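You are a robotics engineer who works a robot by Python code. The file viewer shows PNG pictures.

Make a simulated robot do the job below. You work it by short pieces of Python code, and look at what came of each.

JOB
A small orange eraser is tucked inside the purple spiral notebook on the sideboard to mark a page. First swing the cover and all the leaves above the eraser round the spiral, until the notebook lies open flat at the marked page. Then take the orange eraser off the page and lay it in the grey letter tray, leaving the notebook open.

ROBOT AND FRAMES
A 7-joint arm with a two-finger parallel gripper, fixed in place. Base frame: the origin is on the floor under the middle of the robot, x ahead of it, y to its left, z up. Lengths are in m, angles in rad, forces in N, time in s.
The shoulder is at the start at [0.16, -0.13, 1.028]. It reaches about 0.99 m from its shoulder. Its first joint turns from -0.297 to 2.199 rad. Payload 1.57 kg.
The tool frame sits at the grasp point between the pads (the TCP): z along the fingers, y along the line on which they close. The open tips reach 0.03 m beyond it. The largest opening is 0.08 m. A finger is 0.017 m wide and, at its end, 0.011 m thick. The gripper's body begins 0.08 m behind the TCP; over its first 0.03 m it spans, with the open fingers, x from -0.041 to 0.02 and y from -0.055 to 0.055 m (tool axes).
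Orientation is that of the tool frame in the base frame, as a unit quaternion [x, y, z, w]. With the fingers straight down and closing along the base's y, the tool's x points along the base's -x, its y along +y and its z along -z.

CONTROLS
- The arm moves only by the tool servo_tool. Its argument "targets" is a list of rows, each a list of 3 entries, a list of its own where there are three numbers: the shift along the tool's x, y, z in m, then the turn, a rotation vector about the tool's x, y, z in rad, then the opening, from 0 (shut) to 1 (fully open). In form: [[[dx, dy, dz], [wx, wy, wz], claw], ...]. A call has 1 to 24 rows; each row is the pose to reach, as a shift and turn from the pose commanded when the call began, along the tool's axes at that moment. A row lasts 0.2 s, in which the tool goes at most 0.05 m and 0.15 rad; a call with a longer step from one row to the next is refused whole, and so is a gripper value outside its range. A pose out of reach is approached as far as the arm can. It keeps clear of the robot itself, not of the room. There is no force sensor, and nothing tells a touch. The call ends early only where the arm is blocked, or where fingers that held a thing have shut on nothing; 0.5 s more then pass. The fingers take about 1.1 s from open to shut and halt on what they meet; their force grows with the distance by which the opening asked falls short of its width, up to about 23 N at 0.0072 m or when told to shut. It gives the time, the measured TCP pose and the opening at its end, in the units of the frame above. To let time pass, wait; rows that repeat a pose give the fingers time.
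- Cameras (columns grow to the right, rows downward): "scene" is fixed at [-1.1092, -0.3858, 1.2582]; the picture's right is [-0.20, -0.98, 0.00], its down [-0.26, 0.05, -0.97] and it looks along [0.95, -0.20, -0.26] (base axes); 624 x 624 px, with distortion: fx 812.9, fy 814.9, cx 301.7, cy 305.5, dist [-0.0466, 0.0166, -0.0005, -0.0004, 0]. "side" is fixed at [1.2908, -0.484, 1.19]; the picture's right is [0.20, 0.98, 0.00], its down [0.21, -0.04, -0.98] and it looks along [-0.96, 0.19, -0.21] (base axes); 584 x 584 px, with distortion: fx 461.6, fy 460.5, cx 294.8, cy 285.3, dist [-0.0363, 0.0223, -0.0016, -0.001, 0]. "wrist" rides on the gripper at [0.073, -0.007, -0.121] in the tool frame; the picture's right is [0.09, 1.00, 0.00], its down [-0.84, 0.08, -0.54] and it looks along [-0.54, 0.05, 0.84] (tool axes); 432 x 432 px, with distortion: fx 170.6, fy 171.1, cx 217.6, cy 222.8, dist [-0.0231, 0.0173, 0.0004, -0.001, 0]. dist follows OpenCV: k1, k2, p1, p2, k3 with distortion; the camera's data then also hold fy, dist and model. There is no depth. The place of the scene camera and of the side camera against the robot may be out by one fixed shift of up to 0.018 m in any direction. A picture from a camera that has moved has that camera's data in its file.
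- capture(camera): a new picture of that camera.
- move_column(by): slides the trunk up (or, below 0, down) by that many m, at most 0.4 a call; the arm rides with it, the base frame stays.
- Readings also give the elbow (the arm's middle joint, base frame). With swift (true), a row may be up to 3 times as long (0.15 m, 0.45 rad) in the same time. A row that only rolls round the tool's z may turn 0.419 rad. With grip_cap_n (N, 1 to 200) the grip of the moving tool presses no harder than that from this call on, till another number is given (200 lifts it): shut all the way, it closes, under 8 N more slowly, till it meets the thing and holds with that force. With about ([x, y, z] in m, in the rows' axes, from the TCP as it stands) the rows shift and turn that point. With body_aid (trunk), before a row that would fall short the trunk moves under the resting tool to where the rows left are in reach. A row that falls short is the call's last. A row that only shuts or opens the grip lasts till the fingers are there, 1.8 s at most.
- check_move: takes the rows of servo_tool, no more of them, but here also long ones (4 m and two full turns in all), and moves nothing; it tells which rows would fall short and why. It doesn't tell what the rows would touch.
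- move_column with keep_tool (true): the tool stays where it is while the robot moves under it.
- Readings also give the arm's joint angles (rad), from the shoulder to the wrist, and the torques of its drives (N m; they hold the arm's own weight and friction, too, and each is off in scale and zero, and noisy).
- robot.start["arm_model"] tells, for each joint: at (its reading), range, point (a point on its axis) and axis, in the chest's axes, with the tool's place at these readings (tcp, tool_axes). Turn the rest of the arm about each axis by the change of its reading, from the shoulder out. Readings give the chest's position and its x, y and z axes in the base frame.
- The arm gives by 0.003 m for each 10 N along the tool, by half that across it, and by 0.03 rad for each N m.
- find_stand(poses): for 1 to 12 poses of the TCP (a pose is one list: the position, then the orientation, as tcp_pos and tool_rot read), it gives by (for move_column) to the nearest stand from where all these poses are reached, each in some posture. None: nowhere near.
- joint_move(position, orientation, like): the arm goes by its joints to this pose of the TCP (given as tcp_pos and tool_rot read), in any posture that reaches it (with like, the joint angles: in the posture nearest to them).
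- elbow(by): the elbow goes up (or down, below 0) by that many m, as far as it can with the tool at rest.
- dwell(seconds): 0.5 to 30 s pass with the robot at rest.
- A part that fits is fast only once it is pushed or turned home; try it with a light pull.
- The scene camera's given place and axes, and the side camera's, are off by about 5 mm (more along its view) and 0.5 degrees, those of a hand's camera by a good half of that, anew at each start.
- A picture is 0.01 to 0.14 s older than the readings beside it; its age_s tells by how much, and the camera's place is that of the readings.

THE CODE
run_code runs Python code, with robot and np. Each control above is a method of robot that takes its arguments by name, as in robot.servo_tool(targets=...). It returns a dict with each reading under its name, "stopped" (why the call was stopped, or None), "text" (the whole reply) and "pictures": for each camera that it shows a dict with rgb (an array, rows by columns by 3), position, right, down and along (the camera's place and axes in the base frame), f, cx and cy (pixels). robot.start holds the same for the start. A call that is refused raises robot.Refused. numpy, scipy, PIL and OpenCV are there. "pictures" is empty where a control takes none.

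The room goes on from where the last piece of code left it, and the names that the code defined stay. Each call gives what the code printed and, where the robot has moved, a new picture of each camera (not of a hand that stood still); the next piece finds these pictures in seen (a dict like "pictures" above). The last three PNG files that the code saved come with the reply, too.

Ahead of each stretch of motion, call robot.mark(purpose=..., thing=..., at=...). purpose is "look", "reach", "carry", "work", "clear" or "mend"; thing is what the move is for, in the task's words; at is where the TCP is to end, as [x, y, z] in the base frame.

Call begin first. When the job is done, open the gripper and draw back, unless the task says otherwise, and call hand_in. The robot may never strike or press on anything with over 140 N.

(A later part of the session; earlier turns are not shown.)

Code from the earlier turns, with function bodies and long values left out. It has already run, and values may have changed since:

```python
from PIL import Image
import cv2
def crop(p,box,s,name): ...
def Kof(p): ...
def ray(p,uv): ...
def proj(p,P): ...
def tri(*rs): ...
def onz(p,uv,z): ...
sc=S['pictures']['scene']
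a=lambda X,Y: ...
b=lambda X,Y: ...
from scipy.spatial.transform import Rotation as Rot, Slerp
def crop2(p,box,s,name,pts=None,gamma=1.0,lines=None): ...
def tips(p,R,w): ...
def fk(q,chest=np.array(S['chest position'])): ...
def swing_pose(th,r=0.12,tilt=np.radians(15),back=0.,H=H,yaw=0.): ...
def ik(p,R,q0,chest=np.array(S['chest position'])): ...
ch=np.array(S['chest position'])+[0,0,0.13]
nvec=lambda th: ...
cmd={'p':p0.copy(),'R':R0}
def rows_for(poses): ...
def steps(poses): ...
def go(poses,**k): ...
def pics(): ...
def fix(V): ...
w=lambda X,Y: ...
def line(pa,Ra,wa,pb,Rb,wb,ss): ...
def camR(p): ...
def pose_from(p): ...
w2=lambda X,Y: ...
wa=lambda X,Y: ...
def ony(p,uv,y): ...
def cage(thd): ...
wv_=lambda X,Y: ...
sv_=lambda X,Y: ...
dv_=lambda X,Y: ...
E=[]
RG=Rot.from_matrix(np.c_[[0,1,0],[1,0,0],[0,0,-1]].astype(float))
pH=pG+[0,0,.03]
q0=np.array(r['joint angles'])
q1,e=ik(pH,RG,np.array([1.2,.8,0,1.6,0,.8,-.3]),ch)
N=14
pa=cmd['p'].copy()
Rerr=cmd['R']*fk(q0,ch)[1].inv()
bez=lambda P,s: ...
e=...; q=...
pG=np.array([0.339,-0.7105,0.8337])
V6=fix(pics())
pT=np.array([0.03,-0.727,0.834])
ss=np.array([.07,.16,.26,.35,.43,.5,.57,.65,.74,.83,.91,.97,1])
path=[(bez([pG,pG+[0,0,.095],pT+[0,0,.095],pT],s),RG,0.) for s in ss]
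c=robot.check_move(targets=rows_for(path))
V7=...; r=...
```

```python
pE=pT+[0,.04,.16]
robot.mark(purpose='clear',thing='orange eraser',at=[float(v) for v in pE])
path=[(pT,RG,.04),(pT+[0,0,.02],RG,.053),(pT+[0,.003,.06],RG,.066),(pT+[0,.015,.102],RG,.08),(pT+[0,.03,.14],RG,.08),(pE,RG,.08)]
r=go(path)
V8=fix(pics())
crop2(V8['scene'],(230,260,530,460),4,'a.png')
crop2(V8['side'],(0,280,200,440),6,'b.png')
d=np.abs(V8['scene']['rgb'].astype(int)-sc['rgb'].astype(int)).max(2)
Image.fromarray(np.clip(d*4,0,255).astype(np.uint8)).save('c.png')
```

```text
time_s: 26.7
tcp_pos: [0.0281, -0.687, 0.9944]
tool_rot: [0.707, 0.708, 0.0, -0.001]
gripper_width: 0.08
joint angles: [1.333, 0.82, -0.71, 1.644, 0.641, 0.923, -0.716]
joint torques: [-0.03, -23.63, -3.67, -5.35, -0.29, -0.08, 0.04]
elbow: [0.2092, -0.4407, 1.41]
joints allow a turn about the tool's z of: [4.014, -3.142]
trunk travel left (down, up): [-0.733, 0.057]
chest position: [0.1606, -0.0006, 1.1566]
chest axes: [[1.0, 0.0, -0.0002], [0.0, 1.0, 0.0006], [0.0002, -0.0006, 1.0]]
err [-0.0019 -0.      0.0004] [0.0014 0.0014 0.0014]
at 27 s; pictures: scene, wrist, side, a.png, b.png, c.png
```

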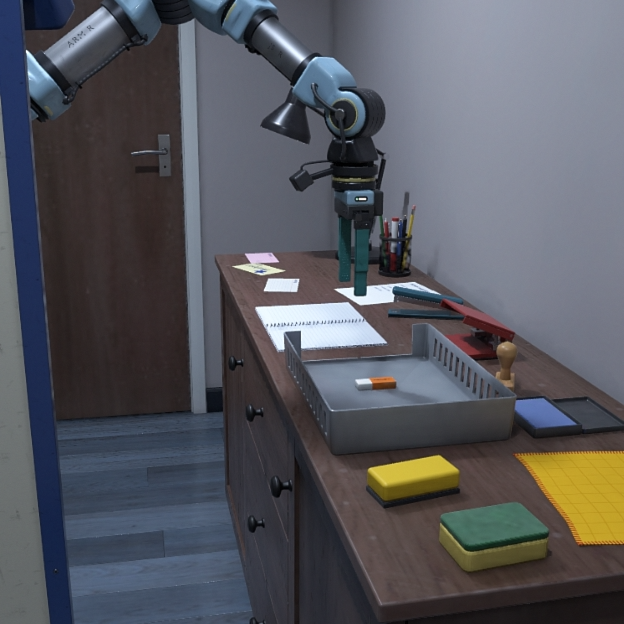

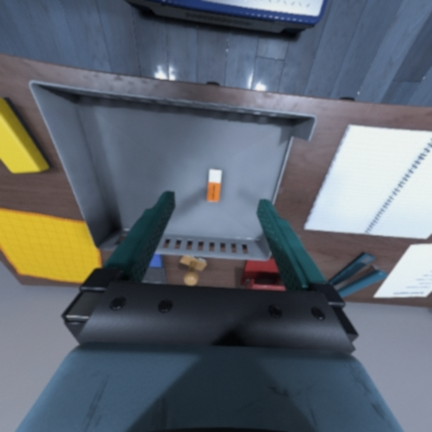

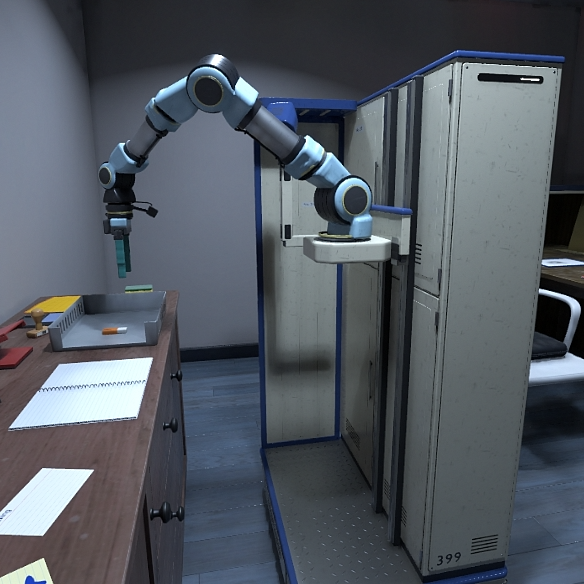

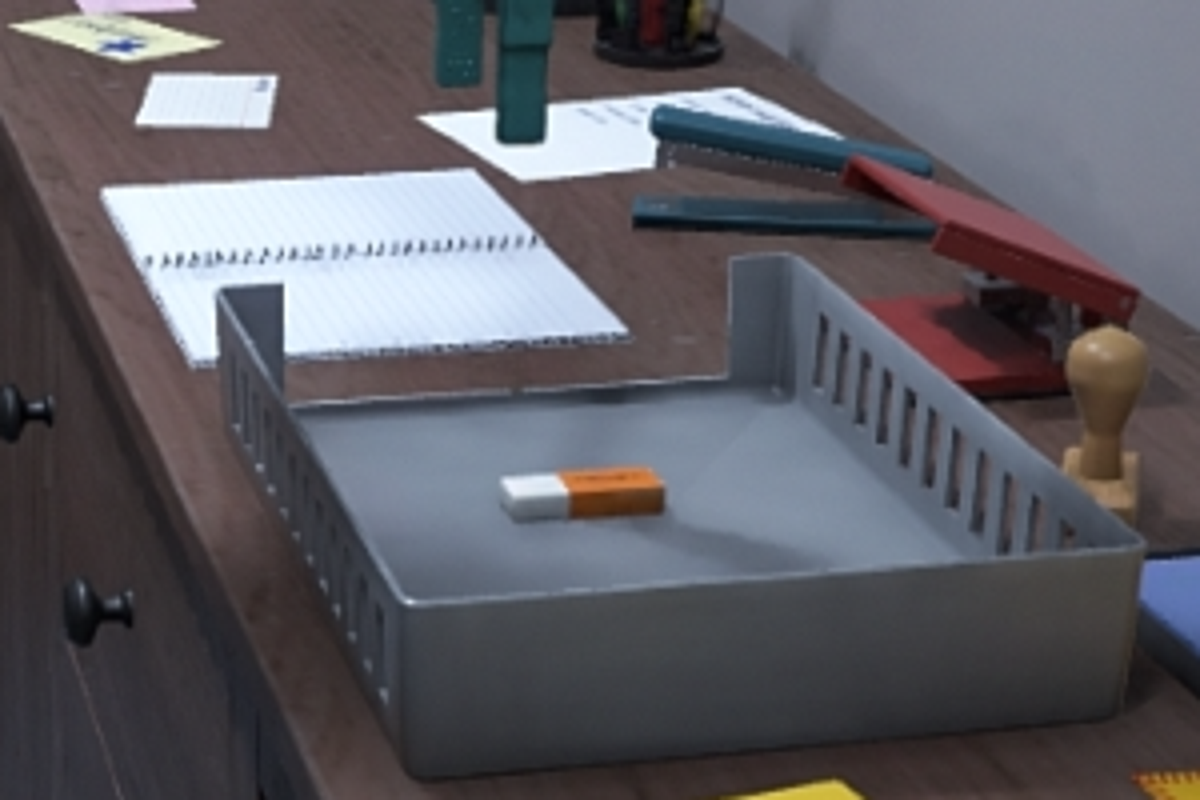

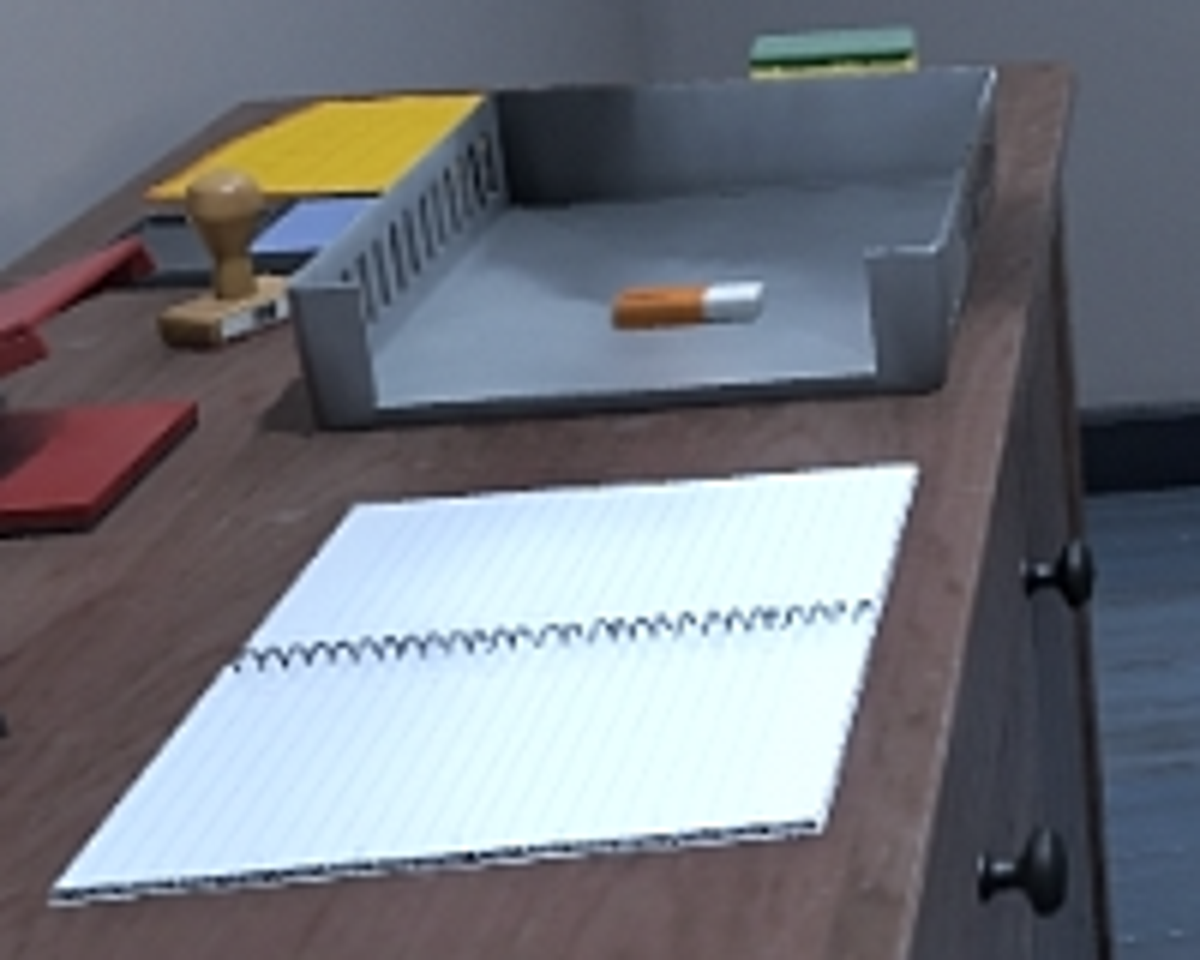

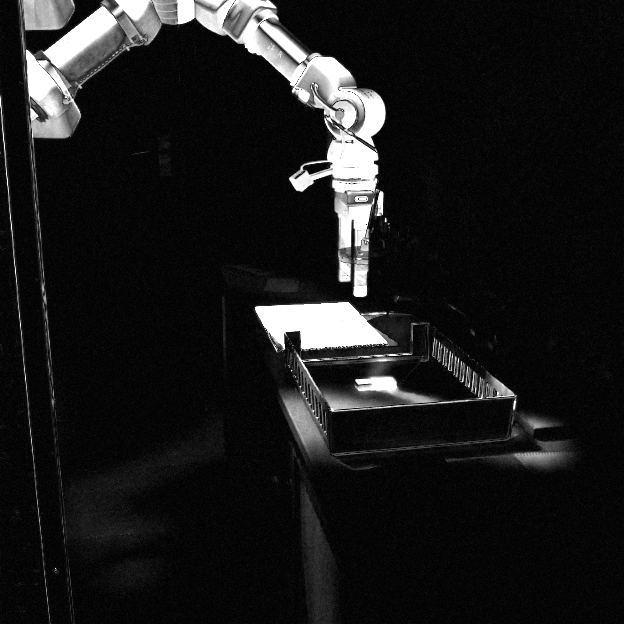

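```python
g=lambda p:cv2.cvtColor(p['rgb'],cv2.COLOR_RGB2GRAY)
pts=np.array([[[331,410]],[[514,396]],[[333,452]]],np.float32);zs=[.862,.862,.798]
for n,V in(('gripped',V6),('set down',V7),('end',V8)):
    nx,st_,_=cv2.calcOpticalFlowPyrLK(g(sc),g(V['scene']),pts,None,winSize=(15,15),maxLevel=1)
    print(n,[onz(V['scene'],tuple(b_[0]),z)-onz(V['scene'],tuple(a_[0]),z) for a_,b_,z in zip(pts,nx,zs)])
```

```text
gripped [array([-0., -0., -0.]), array([0., 0., 0.]), array([0.0001, 0.    , 0.    ])]
set down [array([0.0752, 0.0004, 0.    ]), array([-0.,  0.,  0.]), array([0., 0., 0.])]
end [array([0.0113, 0.0002, 0.    ]), array([-0.0006, -0.0005,  0.    ]), array([-0.0679,  0.1056,  0.    ])]
at 27 s; pictures: none, as the robot has not moved
```

```python
ims=[]
for box in((315,398,355,462),(485,385,525,449)):
    ims.append(np.hstack([np.array(Image.fromarray(p['rgb']).crop(box).resize((320,512),Image.BICUBIC)) for p in(sc,V6['scene'],V7['scene'],V8['scene'])]))
Image.fromarray((255*(np.vstack(ims)/255.)**.7).astype(np.uint8)).save('a.png')
def gm(p):
    x=cv2.resize(np.log(g(p).astype(np.float32)+10),None,fx=4,fy=4,interpolation=cv2.INTER_CUBIC)
    return np.hypot(cv2.Sobel(x,cv2.CV_32F,1,0,ksize=5),cv2.Sobel(x,cv2.CV_32F,0,1,ksize=5))
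G0=gm(sc)
for n,V in(('gripped',V6),('set down',V7),('end',V8)):
    G=gm(V['scene']);out=[]
    for u,v in((334,410),(506,394),(424,328)):
        m=cv2.matchTemplate(G[4*v-56:4*v+56,4*u-56:4*u+56],G0[4*v-36:4*v+36,4*u-36:4*u+36],cv2.TM_CCOEFF_NORMED)
        l=(np.array(cv2.minMaxLoc(m)[3])-20)/4
        out.append(onz(sc,(u+l[0],v+l[1]),.862)-onz(sc,(u,v),.862))
    print(n,out)
```

```text
gripped [array([0., 0., 0.]), array([0., 0., 0.]), array([0., 0., 0.])]
set down [array([0., 0., 0.]), array([0., 0., 0.]), array([0., 0., 0.])]
end [array([-0.0034, -0.0001,  0.    ]), array([-0.0037, -0.    , -0.    ]), array([-0.0001, -0.0004,  0.    ])]
at 27 s; pictures: a.png
```

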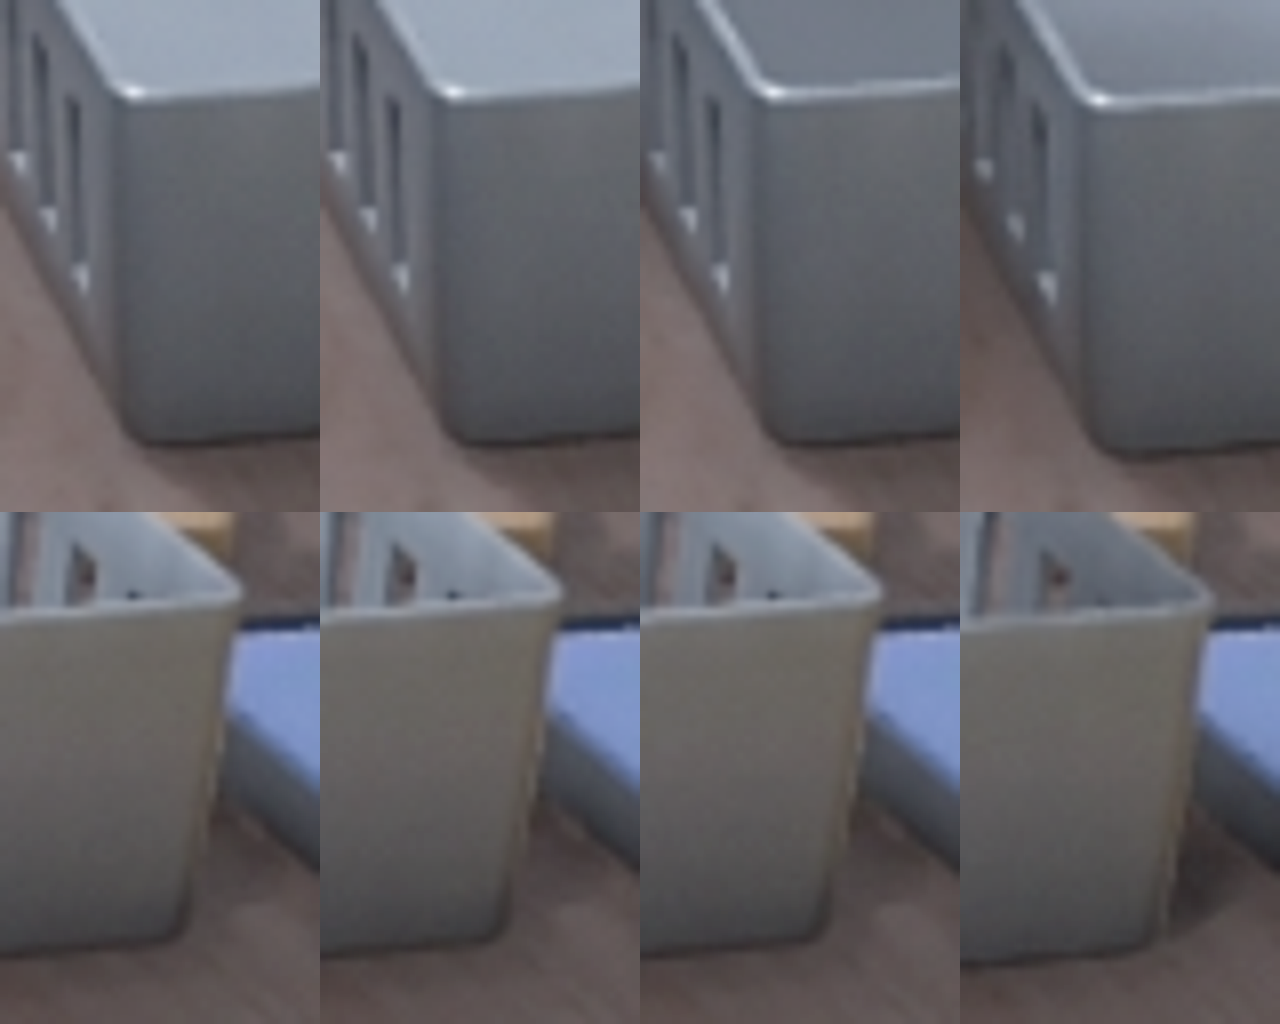

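Request:
hand_in()

```text
Handed in.
```

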